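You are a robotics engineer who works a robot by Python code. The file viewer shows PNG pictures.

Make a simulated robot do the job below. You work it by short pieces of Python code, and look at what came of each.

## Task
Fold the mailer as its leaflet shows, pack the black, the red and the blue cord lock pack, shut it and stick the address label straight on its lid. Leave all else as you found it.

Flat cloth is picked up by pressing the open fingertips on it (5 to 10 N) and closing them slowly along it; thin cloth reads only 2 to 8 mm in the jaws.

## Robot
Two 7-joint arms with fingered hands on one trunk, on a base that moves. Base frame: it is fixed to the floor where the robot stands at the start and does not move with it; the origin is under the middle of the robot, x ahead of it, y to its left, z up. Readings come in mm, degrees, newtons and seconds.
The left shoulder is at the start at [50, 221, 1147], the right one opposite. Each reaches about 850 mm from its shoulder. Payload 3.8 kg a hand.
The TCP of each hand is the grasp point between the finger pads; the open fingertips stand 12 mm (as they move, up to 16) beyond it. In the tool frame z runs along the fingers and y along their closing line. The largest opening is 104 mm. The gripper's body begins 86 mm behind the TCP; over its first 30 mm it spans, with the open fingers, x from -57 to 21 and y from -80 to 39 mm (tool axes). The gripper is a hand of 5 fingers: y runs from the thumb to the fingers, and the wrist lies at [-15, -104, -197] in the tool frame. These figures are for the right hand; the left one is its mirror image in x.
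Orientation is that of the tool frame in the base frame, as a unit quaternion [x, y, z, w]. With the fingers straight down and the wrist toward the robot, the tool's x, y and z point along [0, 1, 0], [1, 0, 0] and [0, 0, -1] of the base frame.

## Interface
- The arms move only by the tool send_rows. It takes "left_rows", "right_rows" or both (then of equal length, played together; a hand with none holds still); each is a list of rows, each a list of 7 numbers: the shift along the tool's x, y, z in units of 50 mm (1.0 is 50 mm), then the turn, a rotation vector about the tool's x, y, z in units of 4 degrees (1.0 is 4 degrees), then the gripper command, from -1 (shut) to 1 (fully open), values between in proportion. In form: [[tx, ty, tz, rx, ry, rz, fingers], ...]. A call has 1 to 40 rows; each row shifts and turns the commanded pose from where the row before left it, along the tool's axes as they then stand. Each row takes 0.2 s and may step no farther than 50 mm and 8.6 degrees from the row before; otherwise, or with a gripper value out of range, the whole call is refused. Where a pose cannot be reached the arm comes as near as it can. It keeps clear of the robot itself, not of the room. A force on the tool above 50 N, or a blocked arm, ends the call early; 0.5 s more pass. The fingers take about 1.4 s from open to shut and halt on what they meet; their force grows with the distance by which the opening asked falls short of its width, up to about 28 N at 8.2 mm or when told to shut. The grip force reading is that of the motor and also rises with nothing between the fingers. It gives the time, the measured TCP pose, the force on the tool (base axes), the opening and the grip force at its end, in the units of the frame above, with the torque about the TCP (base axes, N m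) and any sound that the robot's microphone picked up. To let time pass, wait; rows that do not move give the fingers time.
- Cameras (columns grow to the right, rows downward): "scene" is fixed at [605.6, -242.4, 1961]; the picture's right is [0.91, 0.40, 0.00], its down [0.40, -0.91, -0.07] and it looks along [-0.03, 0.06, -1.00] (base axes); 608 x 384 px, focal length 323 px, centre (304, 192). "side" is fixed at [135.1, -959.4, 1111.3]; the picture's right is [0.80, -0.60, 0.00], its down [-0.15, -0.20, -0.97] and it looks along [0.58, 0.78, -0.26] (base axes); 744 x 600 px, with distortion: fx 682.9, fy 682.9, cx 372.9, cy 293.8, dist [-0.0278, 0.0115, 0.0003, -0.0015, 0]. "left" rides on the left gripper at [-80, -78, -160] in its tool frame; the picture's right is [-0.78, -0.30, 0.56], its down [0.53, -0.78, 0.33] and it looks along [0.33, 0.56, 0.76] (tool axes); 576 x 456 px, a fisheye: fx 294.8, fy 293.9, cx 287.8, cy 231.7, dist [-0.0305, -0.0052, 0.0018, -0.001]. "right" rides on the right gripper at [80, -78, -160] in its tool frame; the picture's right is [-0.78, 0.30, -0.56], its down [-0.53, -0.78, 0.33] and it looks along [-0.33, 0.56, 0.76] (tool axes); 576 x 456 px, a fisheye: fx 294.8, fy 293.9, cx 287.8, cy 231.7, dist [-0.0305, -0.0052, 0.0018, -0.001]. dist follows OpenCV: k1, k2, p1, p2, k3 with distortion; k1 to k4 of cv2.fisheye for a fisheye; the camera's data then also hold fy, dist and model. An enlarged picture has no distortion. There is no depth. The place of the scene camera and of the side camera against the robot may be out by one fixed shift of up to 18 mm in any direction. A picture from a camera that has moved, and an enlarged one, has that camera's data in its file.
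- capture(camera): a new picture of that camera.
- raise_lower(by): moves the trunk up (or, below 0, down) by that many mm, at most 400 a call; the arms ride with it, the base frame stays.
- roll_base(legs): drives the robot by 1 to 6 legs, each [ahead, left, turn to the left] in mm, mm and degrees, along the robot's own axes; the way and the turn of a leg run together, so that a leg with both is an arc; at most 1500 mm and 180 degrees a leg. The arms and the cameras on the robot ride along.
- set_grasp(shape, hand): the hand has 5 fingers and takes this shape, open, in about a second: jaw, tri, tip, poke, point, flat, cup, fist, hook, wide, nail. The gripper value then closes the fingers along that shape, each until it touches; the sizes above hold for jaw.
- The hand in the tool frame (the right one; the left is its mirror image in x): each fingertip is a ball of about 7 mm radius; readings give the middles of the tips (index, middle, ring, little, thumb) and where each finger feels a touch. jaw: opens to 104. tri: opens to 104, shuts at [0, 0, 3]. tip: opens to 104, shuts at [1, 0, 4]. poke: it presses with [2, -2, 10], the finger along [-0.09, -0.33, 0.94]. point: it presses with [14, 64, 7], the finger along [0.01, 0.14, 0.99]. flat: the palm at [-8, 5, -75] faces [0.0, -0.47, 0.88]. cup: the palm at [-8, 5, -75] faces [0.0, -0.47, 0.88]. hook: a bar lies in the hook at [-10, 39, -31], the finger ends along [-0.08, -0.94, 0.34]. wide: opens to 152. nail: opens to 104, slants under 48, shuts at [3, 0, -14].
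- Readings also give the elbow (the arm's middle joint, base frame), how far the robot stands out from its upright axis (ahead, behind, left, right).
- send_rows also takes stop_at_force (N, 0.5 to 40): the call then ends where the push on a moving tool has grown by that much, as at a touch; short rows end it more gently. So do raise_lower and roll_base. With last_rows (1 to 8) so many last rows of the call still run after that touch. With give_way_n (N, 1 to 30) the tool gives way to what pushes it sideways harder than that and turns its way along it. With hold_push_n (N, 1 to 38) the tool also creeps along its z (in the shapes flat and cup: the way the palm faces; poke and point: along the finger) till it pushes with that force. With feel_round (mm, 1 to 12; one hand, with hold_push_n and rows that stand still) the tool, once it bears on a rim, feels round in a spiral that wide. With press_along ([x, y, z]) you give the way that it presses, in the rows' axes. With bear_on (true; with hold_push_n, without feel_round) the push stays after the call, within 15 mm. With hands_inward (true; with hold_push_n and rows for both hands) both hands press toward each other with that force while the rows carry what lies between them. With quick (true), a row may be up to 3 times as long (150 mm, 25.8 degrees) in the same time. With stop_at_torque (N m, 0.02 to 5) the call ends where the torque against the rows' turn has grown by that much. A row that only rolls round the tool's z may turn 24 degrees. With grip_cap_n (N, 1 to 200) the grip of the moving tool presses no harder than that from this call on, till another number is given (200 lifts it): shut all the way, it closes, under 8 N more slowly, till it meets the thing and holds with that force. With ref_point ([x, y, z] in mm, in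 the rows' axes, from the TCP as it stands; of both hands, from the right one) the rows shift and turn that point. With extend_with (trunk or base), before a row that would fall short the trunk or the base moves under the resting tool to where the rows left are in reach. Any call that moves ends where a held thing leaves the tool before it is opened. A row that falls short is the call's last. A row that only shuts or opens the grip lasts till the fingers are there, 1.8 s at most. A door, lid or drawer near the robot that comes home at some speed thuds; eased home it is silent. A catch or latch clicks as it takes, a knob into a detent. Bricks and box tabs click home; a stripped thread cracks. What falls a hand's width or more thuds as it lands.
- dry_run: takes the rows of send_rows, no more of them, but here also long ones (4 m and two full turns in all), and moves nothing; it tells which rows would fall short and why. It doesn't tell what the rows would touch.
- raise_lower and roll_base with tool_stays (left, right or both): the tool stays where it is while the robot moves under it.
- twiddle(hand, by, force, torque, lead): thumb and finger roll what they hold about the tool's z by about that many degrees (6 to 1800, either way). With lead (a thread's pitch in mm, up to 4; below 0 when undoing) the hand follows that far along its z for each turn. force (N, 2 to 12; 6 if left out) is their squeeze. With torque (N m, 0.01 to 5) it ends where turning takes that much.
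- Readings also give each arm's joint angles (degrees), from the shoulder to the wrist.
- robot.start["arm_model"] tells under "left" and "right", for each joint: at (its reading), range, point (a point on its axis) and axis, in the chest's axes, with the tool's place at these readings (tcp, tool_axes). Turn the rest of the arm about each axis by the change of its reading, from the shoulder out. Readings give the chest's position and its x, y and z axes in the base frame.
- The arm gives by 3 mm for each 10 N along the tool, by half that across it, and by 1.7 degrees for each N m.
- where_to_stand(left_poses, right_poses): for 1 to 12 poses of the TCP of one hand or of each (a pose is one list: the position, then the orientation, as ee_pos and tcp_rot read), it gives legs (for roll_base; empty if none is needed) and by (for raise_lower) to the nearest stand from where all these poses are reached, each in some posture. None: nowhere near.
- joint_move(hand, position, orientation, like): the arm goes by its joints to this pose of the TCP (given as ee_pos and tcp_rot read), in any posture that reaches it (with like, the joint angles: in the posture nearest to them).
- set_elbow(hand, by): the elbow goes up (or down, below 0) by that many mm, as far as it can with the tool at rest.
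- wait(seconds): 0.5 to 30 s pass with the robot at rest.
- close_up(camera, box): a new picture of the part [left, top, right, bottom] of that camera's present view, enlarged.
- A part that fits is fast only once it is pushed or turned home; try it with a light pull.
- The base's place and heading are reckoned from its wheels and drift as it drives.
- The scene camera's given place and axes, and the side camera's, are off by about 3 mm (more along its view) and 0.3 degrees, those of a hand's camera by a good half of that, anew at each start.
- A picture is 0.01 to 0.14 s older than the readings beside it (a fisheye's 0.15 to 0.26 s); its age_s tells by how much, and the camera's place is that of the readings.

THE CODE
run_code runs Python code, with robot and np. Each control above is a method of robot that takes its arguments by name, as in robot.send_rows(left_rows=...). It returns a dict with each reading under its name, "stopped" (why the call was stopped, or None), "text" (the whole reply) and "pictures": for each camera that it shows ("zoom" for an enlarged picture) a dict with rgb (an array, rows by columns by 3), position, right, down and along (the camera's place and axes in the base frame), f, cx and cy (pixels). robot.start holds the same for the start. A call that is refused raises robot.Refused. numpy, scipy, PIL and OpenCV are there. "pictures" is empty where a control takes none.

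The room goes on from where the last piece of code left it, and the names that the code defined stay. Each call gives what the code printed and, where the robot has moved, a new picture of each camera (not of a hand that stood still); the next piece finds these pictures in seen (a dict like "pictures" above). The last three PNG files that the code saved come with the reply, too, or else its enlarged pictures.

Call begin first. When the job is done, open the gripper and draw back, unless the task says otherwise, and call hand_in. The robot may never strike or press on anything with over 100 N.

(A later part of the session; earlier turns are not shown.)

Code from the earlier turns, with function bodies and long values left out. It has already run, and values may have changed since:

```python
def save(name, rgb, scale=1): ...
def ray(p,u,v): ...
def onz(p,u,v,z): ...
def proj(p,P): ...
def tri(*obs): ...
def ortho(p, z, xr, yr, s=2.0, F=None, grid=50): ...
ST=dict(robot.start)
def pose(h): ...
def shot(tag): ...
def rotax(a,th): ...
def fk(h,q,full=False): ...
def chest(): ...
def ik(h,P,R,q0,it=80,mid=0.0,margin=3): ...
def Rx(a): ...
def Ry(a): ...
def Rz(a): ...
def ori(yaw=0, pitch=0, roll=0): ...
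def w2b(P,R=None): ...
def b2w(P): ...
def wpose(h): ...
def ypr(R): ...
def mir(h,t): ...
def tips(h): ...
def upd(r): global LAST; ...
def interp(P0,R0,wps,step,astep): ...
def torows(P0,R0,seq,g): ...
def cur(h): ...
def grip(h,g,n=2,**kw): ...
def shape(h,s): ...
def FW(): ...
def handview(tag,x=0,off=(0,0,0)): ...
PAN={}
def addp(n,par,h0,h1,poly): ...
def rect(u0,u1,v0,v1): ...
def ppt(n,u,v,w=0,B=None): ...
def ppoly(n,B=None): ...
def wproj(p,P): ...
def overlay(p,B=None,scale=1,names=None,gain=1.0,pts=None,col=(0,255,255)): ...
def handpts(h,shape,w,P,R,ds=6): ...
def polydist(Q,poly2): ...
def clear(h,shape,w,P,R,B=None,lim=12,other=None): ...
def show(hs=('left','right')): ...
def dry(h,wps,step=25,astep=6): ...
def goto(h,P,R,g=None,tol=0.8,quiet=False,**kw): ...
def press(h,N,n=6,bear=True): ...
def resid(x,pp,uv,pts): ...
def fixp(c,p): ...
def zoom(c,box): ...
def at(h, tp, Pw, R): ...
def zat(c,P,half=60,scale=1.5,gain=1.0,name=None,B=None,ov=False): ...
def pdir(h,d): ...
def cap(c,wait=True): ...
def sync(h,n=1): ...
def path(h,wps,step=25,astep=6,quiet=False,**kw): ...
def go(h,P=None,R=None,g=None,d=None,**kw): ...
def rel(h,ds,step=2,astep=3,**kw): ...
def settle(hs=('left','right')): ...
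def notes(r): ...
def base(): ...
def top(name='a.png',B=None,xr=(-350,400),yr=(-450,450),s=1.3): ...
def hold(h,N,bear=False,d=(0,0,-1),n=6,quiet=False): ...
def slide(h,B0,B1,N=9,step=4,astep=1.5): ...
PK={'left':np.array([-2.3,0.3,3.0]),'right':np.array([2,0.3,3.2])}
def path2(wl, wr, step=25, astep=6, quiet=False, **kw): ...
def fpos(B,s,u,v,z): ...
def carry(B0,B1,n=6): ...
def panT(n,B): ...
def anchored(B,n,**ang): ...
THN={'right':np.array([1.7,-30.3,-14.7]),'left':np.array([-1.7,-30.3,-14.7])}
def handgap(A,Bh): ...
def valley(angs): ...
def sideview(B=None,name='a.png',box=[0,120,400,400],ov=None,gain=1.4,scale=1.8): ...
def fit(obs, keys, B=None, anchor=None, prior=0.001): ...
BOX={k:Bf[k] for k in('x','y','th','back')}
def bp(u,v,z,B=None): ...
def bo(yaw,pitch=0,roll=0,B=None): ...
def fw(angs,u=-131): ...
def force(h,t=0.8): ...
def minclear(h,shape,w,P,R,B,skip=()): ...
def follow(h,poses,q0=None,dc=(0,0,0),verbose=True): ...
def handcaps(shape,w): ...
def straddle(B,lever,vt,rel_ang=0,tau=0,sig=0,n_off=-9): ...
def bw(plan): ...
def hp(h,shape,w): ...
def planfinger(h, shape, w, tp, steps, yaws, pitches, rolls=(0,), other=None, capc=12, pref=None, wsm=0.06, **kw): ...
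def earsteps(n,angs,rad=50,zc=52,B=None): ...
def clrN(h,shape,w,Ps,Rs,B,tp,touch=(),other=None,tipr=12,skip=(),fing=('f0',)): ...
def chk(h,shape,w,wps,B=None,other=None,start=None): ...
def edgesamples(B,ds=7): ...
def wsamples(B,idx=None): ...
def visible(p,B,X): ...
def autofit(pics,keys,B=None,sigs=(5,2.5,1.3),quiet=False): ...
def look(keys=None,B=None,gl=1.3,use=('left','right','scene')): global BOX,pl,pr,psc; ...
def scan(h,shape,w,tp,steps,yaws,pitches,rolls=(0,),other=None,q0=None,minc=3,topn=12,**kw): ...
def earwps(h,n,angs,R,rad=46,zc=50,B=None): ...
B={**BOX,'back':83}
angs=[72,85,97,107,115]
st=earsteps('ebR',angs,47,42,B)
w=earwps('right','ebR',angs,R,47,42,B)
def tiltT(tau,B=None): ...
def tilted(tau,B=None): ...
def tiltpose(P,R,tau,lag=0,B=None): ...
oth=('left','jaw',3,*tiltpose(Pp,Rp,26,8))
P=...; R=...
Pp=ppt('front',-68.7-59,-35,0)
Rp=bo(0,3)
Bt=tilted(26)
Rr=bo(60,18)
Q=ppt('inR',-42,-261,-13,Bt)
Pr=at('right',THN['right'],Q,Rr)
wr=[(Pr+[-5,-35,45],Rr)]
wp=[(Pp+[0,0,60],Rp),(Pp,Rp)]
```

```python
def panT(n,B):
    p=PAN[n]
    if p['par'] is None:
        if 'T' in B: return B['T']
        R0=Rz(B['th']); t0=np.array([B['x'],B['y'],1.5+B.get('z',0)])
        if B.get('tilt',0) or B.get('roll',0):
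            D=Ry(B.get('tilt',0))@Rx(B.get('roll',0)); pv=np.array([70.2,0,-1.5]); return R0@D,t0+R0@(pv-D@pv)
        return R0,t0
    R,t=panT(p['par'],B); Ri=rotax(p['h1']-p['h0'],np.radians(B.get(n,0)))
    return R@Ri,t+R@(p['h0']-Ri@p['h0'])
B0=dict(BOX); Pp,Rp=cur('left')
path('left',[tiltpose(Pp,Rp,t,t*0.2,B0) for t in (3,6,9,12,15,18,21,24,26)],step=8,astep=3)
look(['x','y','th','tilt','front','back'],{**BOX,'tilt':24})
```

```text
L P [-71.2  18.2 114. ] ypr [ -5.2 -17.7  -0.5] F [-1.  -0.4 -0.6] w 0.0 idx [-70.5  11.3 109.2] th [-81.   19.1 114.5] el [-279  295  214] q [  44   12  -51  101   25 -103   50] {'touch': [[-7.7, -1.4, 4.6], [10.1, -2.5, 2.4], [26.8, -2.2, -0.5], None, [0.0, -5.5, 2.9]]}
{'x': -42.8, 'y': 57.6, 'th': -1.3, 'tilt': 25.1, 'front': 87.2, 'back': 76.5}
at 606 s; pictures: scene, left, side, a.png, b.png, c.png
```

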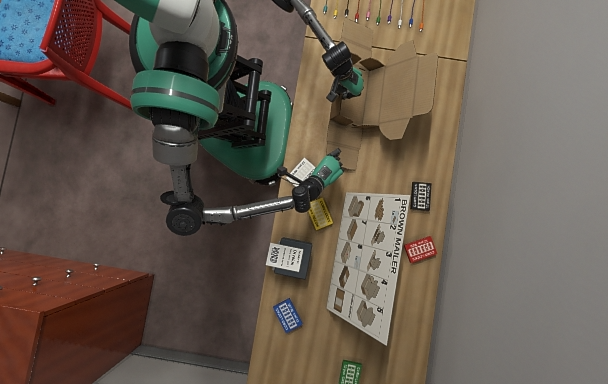

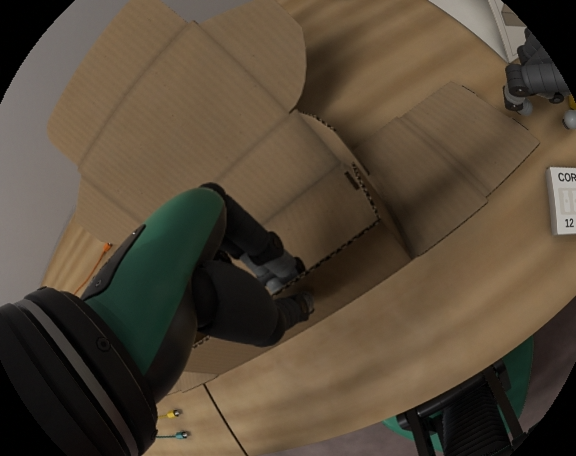

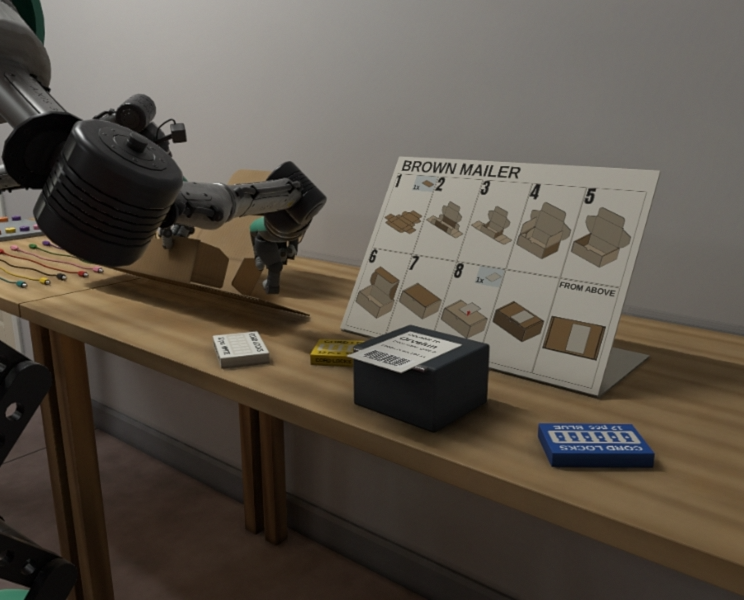

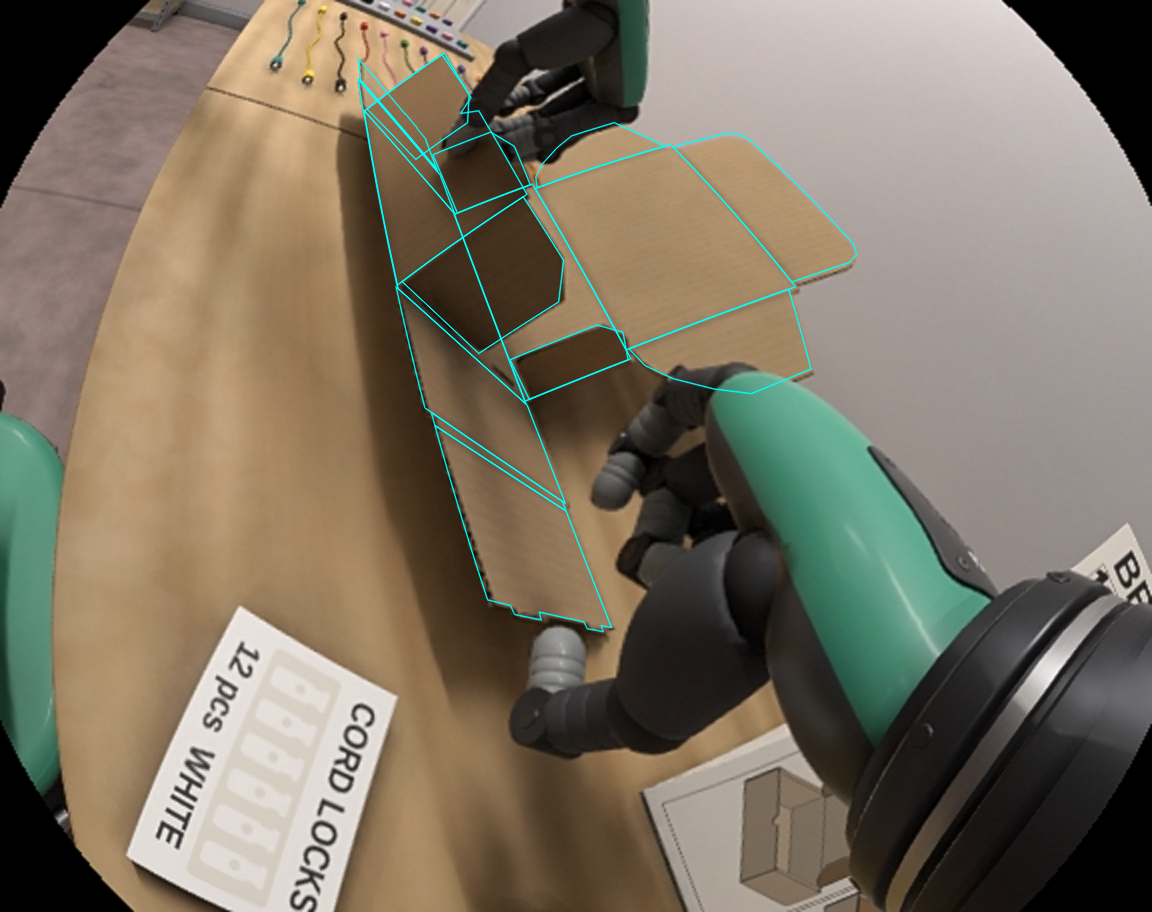

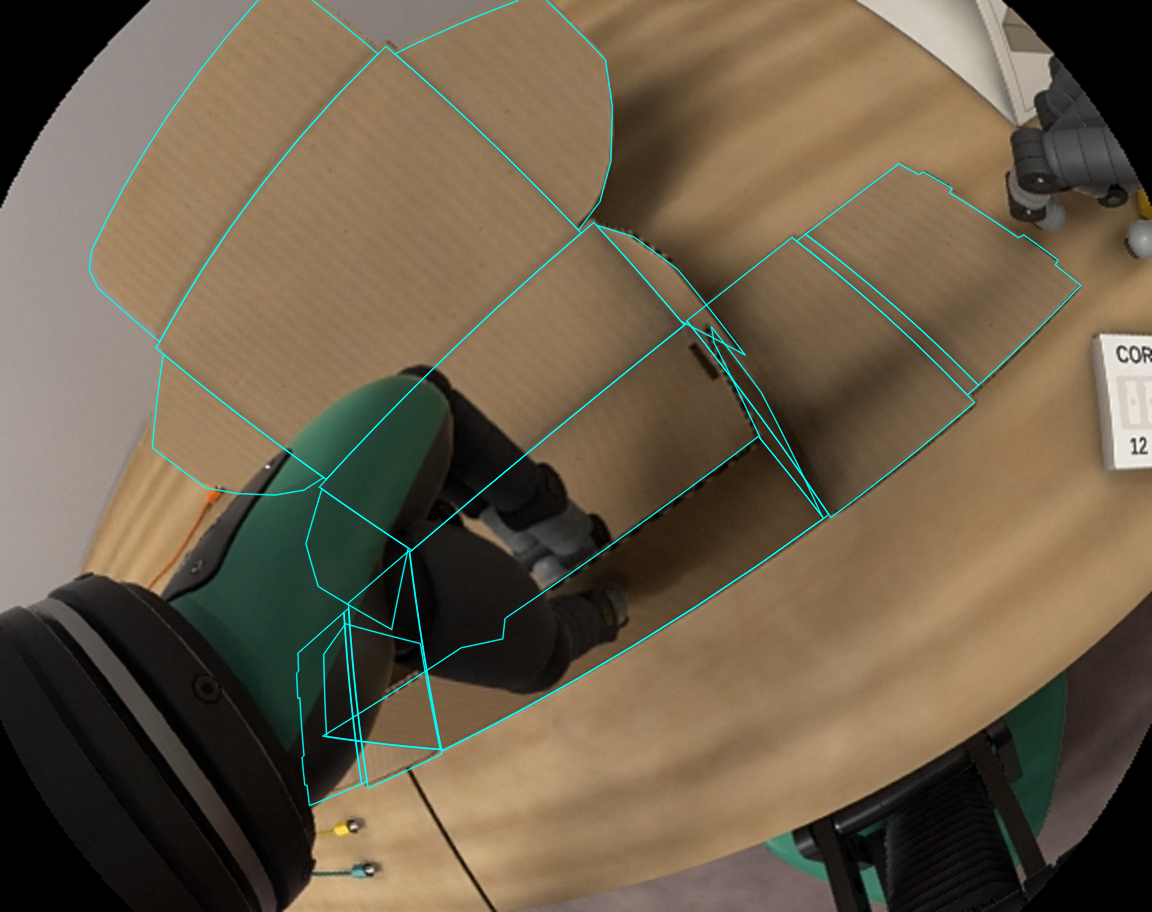

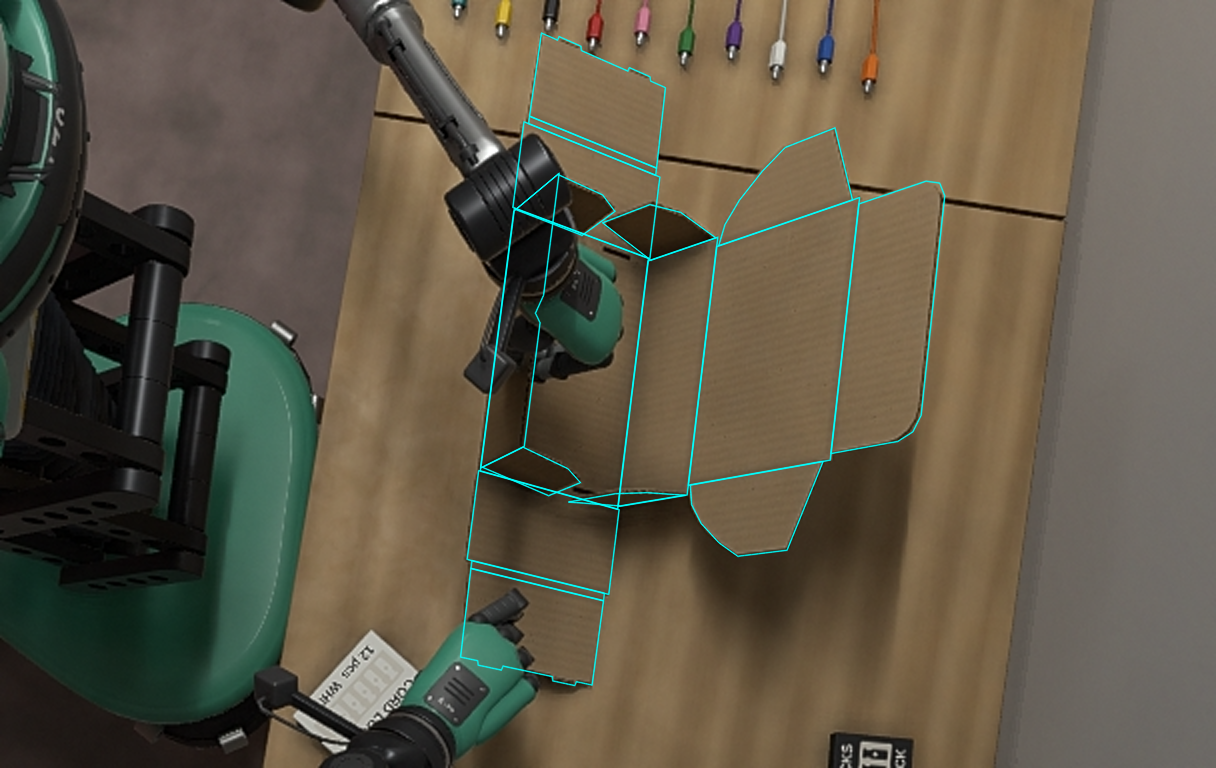

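```python
THN['right']=np.array([1.3,-29.2,-15.2])
Rr=bo(60,18); oth=('left','jaw',3,*wpose('left'))
wr=[(at('right',THN['right'],ppt('inR',-45,v,w),Rr),Rr) for v,w in((-295,5),(-292,-14),(-261,-14))]
for x in wr: print(clear('right','nail',44,*x,lim=20,other=oth))
chk('right','nail',44,wr)
path('right',wr,step=8); 
Rt,tt=panT('inR',BOX); print(((tips('right')-tt)@Rt).round(1))
look(['x','y','th','tilt'])
```

```text
{'inR': ('t', 15)}
{'inR': ('f0', 4)}
{'sideR': ('f0', 18), 'spineR': ('f0', 14), 'inR': ('f0', 4)}
clear [(14.8, 'inR:t'), (3.3, 'table:t'), (3.3, 'table:t')]
R P [ -70.8 -174.3   33.2] ypr [58.5 18.1  0.1] F [ 0.1  0.3 -0.4] w 44.3 idx [ -59.8 -153.9   56. ] th [ -88.9 -201.3   38.6] el [-457 -398  235] q [  3  50 -15 102  93 -48 -60] 
[[ -28.2 -211.9   14.3]
 [ -47.4 -252.5   27.8]
 [ -41.2 -265.5   38.7]
 [ -35.9 -273.5   48. ]
 [ -46.2 -259.9  -13.4]]
{'x': -43.1, 'y': 57.4, 'th': -1.3, 'tilt': 25.2}
at 609 s; pictures: scene, right, side, a.png, b.png, c.png
```

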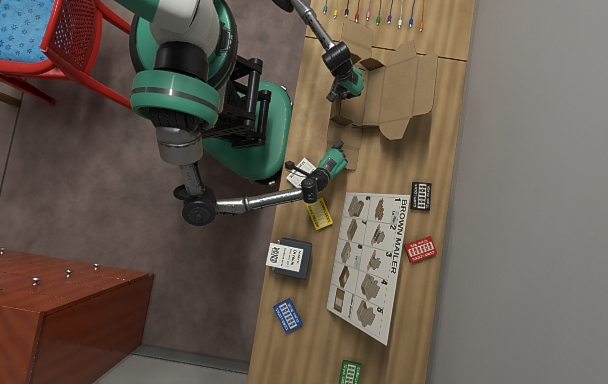

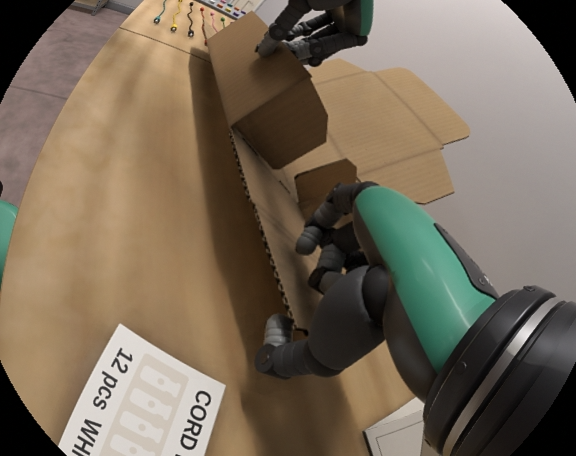

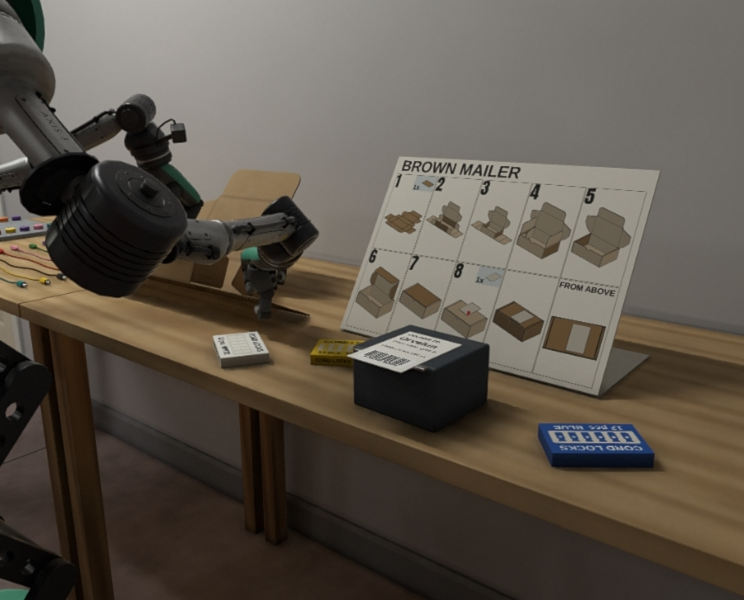

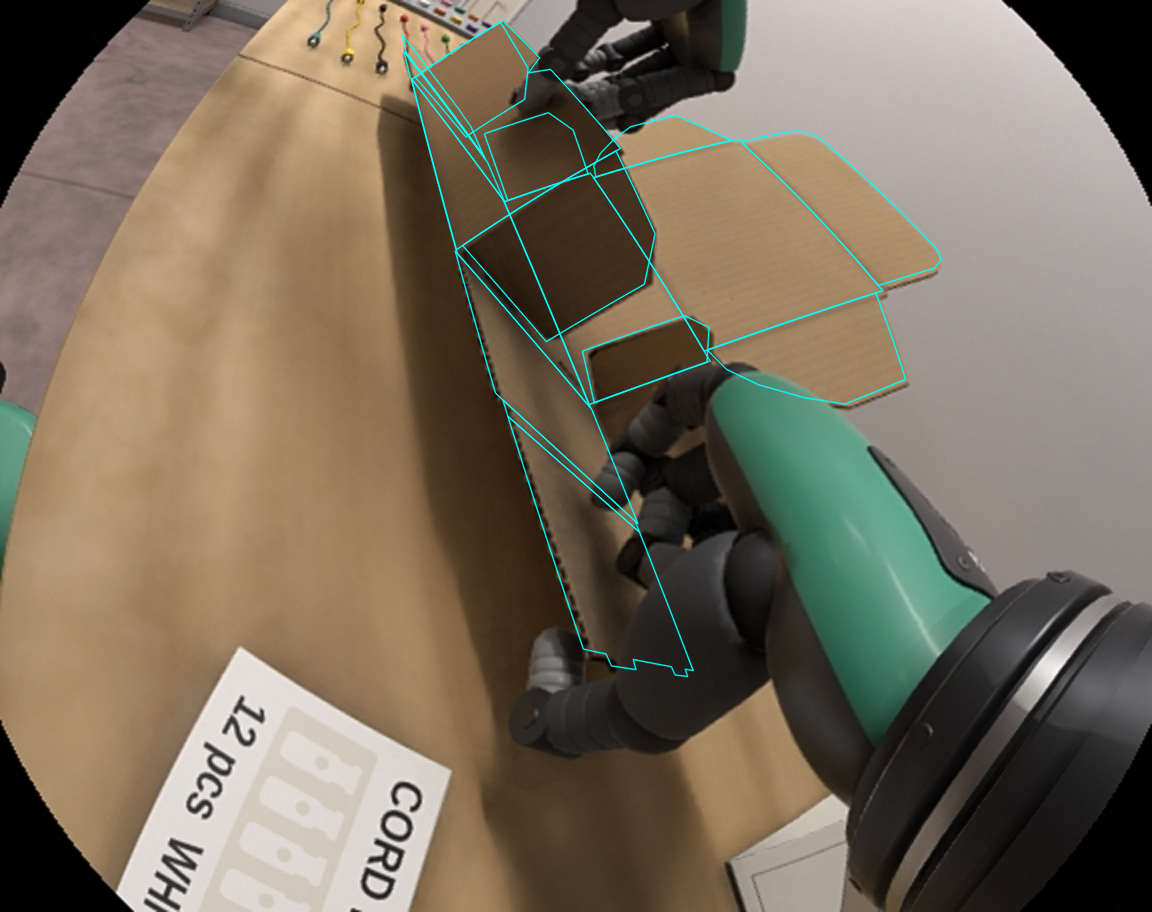

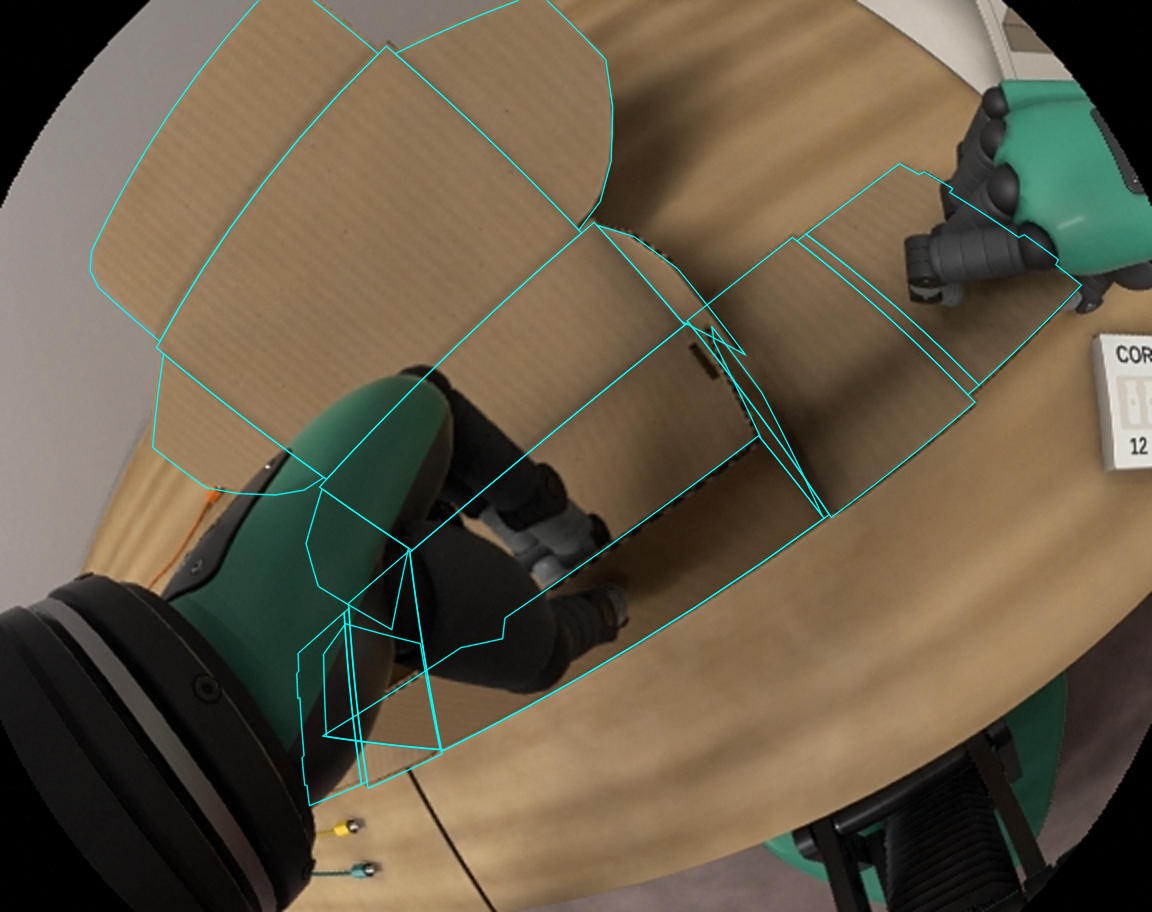

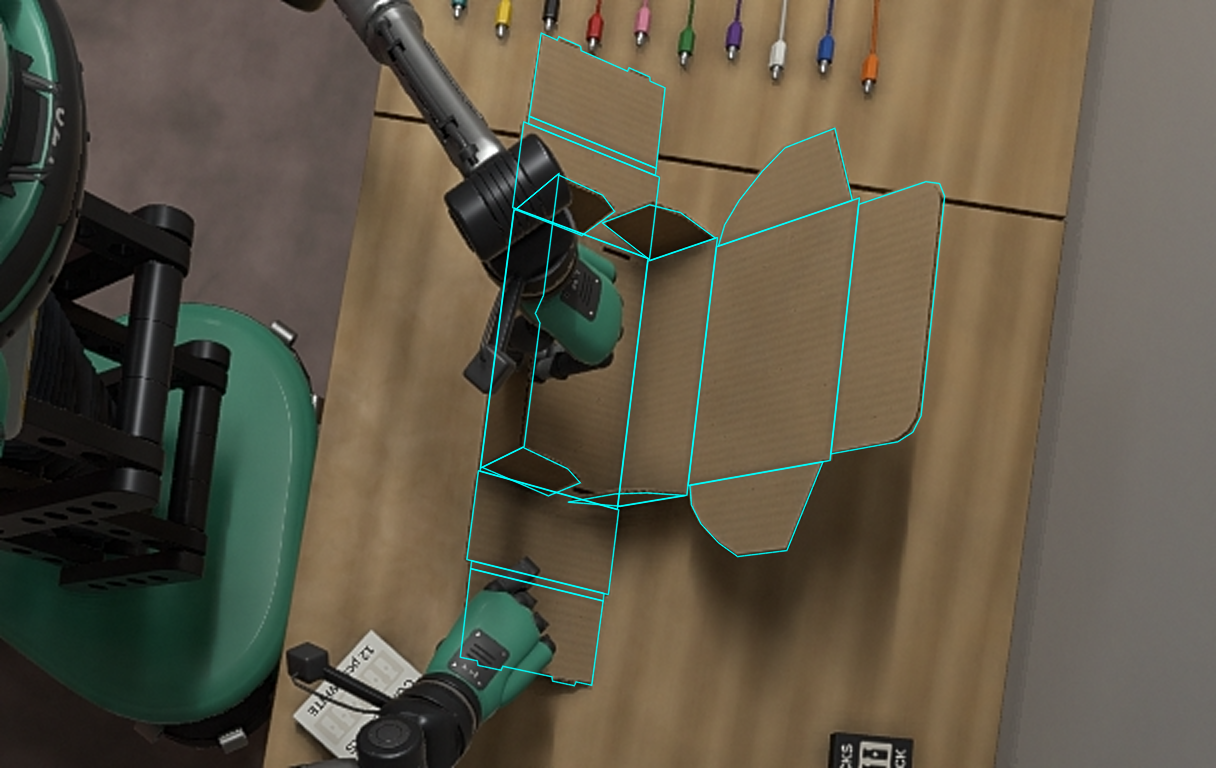

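```python
Bt=dict(BOX)
def sidestate(B,S,s,lead=None):
    l=min(7,s*0.5) if lead is None else lead
    return {**B,'side'+S:s,'spine'+S:l,'in'+S:l}
wl=[];wr=[]
for t,s,u,v,pt in [(22,1.5,-45,-260,18),(18,4,-44,-259,19),(13,8,-43,-258,20),(8,12,-42,-257,21),(4,16,-41,-256,22),(0,20,-40,-255,22)]:
    f=t/26; B={**B0,**{k:B0[k]+(Bt[k]-B0[k])*f for k in('x','y','th')},'tilt':t*25.2/26}; B=sidestate(B,'R',s)
    R=bo(62,pt,0,B0); P=at('right',THN['right'],ppt('inR',u,v,-9.3,B),R)
    wl.append(tiltpose(Pp,Rp,t,t*0.2,B0)); wr.append((P,R)); print(t,s,P.round(),clear('right','nail',44,P,R,B,lim=8))
wl[-1]=(wl[-1][0]+[0,0,-1.5],wl[-1][1])
path2(wl,wr,step=5,astep=2)
look(['x','y','th','tilt','roll','front','back','sideR','spineR','inR'],B)
```

```text
22 1.5 [ -70. -175.   34.] {'inR': ('t', 0)}
18 4 [ -71. -175.   36.] {'inR': ('t', 0)}
13 8 [ -71. -172.   42.] {'inR': ('t', 0)}
8 12 [ -74. -169.   47.] {'inR': ('t', 0)}
4 16 [ -77. -164.   52.] {'inR': ('t', 0)}
0 20 [ -80. -160.   53.] {'inR': ('t', 0)}
L P [-111.1   22.7   60.9] ypr [-5.4  3.3  0.1] F [0.4 0.6 3.9] w 0.0 idx [-107.7   17.1   56.8] th [-120.4   23.6   57.9] el [-343  350  185] q [ 31  23 -64 118  -2 -88  62] {'touch': [[-5.5, -1.7, 4.2], [9.9, -2.3, 2.2], [27.3, -3.4, 0.3], None, [1.2, -5.0, 3.2]]}
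R P [ -82.6 -160.1   54.3] ypr [57.9 22.   0. ] F [-0.1 -0.2 -0.5] w 44.0 idx [ -72.2 -141.2   78.6] th [-102.6 -187.    57.5] el [-475 -403  239] q [ -2  50 -11 107  94 -45 -60] {'touch': [None, None, None, None, [3.8, -25.2, -19.0]]}
{'x': -46.7, 'y': 61.4, 'th': -1.3, 'tilt': 0.2, 'roll': 0.1, 'front': 87.5, 'back': 75.7, 'sideR': 19.3, 'spineR': 7.0, 'inR': 6.9}
at 614 s; pictures: scene, right, left, side, a.png, b.png, c.png
```

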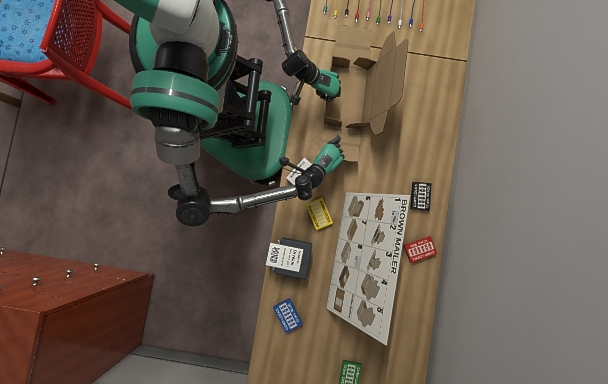

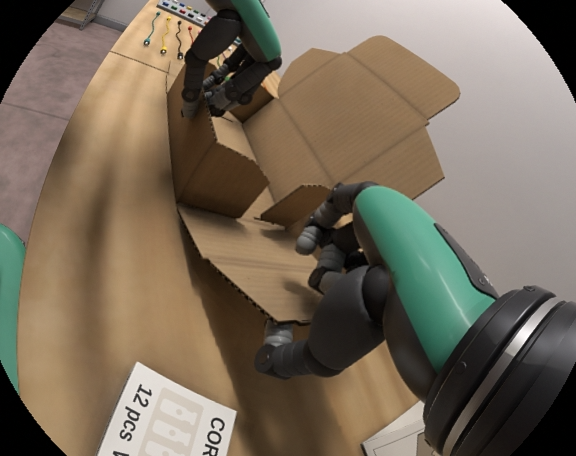

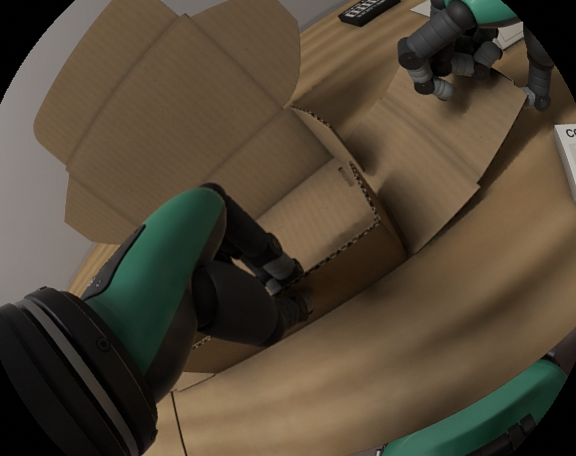

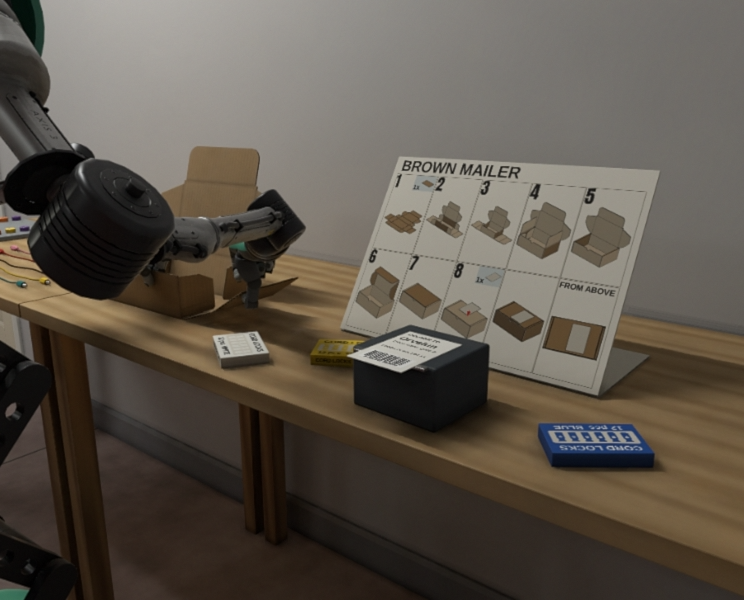

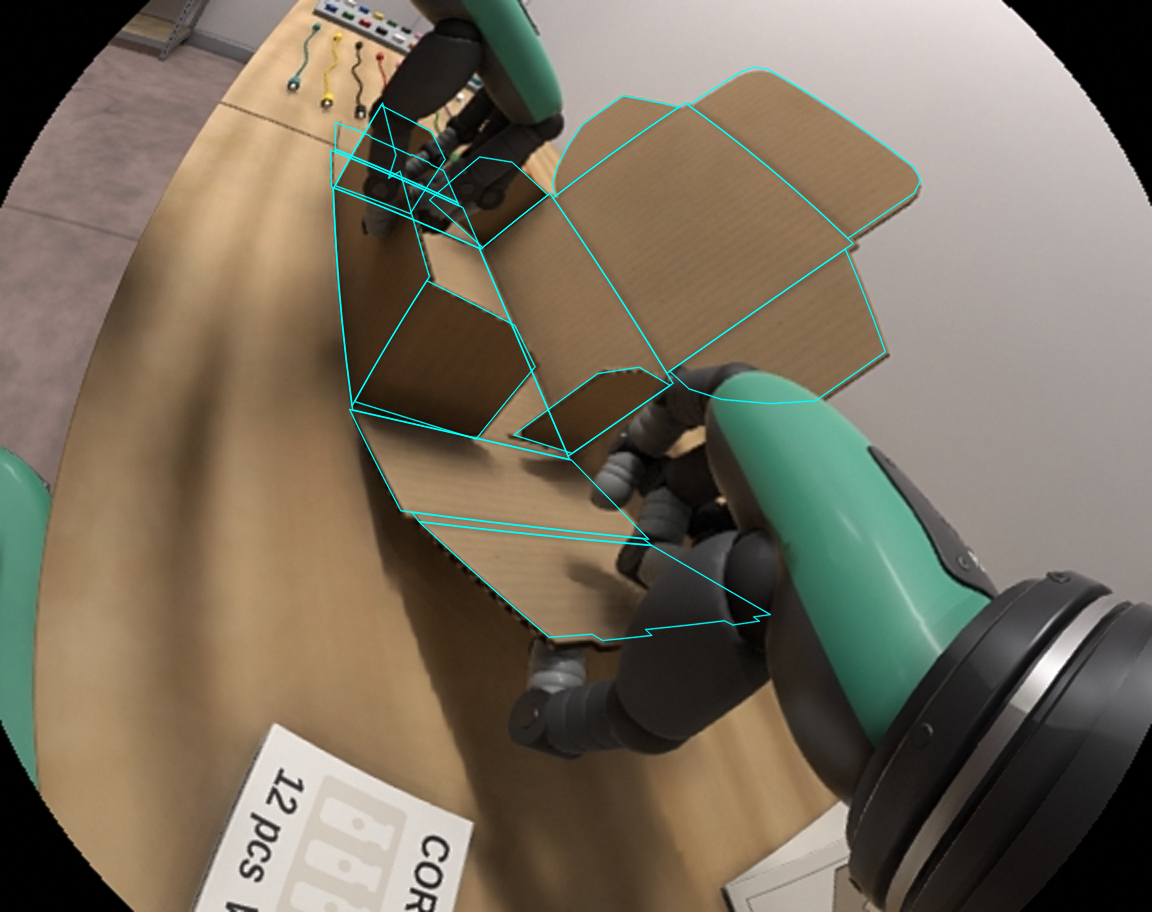

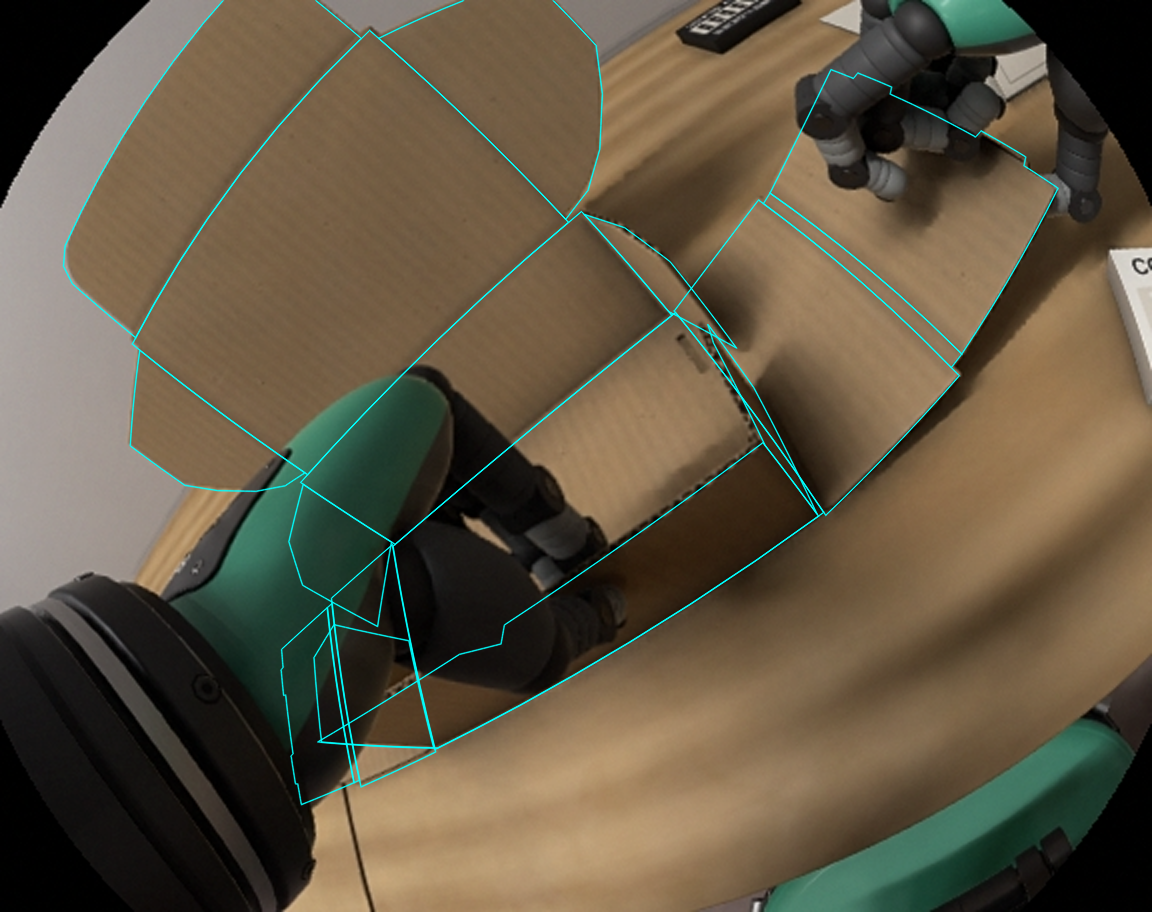

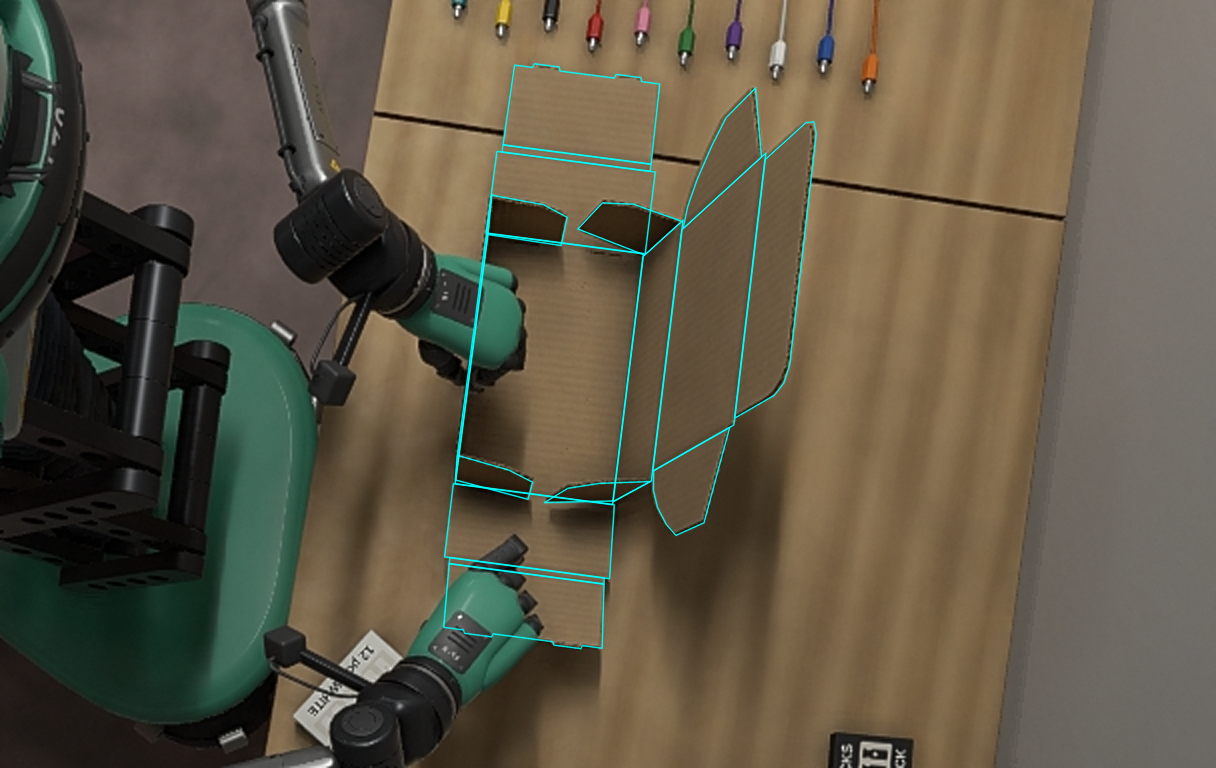

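```python
BOX.update(tilt=0,roll=0); oth=('left','jaw',3,*wpose('left'))
def thumbplan(h,S,plan,B=None,w=44,verbose=True,other=None):
    B=B or BOX; sg=1 if S=='L' else -1; out=[]
    for s,l,u,v,yw,pt in plan:
        b=sidestate(B,S,s,l); R=bo(-sg*yw,pt,0,B); P=at(h,THN[h],ppt('in'+S,u,sg*v,-9.3,b),R); out.append((P,R))
        if verbose: print(s,l,P.round(),clear(h,'nail',w,P,R,b,lim=10,other=other))
    return out
plan=[(30,7,-48,253,60,22),(45,7,-46,251,60,24),(60,8,-44,250,60,26),(72,8,-42,250,60,28),(82,8,-42,250,60,30),(90,9,-42,250,60,32),(90,14,-42,250,60,32)]
wr=thumbplan('right','R',plan,other=oth); follow('right',wr);
```

```text
30 7 [ -82. -142.   74.] {'inR': ('t', 0)}
45 7 [ -79. -117.  102.] {'inR': ('t', 0)}
60 8 [-76. -85. 124.] {'inR': ('t', 0)}
72 8 [-74. -58. 135.] {'inR': ('t', 0)}
82 8 [-73. -35. 140.] {'inR': ('t', 0), 'hand': ('cam', 'cam', 27)}
90 9 [-73. -13. 142.] {'inR': ('t', 0), 'hand': ('cam', 'cam', 9)}
90 14 [-73.  -3. 139.] {'inR': ('t', 0), 'hand': ('cam', 'cam', -1)}
[  0  50 -12 111  91 -46 -54] 0.0 0.0 el [-469. -402.  235.]
[  1  49 -12 115  88 -46 -48] 0.0 0.0 el [-463. -399.  232.]
[  5  47 -15 118  83 -46 -42] 0.0 0.0 el [-452. -391.  225.]
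[  7  44 -18 119  79 -45 -38] 0.0 0.0 el [-443. -381.  216.]
[  8  42 -20 120  76 -43 -36] 0.0 0.0 el [-438. -370.  208.]
[  9  39 -23 120  73 -41 -35] 0.0 0.0 el [-435. -360.  200.]
[ 10  38 -24 119  71 -41 -34] 0.0 0.0 el [-432. -354.  196.]
at 614 s; pictures: none, as the robot has not moved
```

```python
plan=[(30,7,-48,253,62,22),(45,7,-44,251,68,24),(60,8,-40,250,74,26),(72,8,-36,250,80,28),(82,8,-34,250,84,30),(90,9,-34,250,85,32),(90,14,-34,250,85,32)]
wr=thumbplan('right','R',plan,other=oth); follow('right',wr)
path('right',wr[:4],step=6,astep=3); show('left')
look(['x','y','th','roll','front','sideR','spineR','inR'],sidestate(BOX,'R',72,8))
```

```text
30 7 [ -83. -141.   74.] {'inR': ('t', 0)}
45 7 [ -81. -115.  102.] {'inR': ('t', 0)}
60 8 [-80. -82. 124.] {'inR': ('t', 0)}
72 8 [-78. -54. 135.] {'inR': ('t', 0), 'hand': ('f0', 'palm', 31)}
82 8 [-78. -30. 140.] {'inR': ('t', 0), 'hand': ('f0', 'palm', 18)}
90 9 [-78.  -8. 142.] {'inR': ('t', 0), 'hand': ('f0', 'palm', 12)}
90 14 [-78.   2. 139.] {'inR': ('t', 0), 'hand': ('f0', 'palm', 10)}
[  1  49 -12 110  92 -48 -56] 0.0 0.0 el [-465. -401.  234.]
[  6  47 -13 110  94 -54 -57] 0.0 0.0 el [-447. -392.  226.]
[ 12  43 -17 109  94 -59 -58] 0.0 0.0 el [-424. -378.  217.]
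[ 18  39 -20 106  96 -64 -60] 0.0 0.0 el [-401. -361.  210.]
[ 21  36 -22 104  97 -66 -62] 0.0 0.0 el [-386. -346.  205.]
[ 22  33 -24 103  97 -65 -63] 0.0 0.0 el [-381. -334.  198.]
[ 22  32 -25 103  96 -65 -62] 0.0 0.0 el [-379. -329.  196.]
R P [-80.  -54.6 136.2] ypr [78.8 28.   0.1] F [ 0.4 -0.8  0.8] w 44.7 idx [-77.6 -35.8 162.7] th [-87.4 -87.  135.3] el [-399 -369  218] q [ 19  42 -22 106  98 -62 -61] {'touch': [None, None, None, None, [7.3, -24.2, -7.8]]}
L P [-111.4   24.2   60.4] ypr [-5.4  3.2  0.2] F [-0.2  0.9  4.4] w 0.0 idx [-108.3   18.    57. ] th [-120.7   25.1   57.4] el [-342  349  185] q [ 31  23 -64 118  -2 -88  62] {'touch': [[-6.4, -1.0, 3.8], [10.8, -2.4, 3.7], [26.9, -3.3, -0.8], None, [0.7, -4.9, 3.5]]}
{'x': -46.5, 'y': 61.6, 'th': -1.1, 'roll': 0.2, 'front': 87.7, 'sideR': 70.6, 'spineR': 9.0, 'inR': 9.0}
at 620 s; pictures: scene, right, side, a.png, b.png, c.png
```

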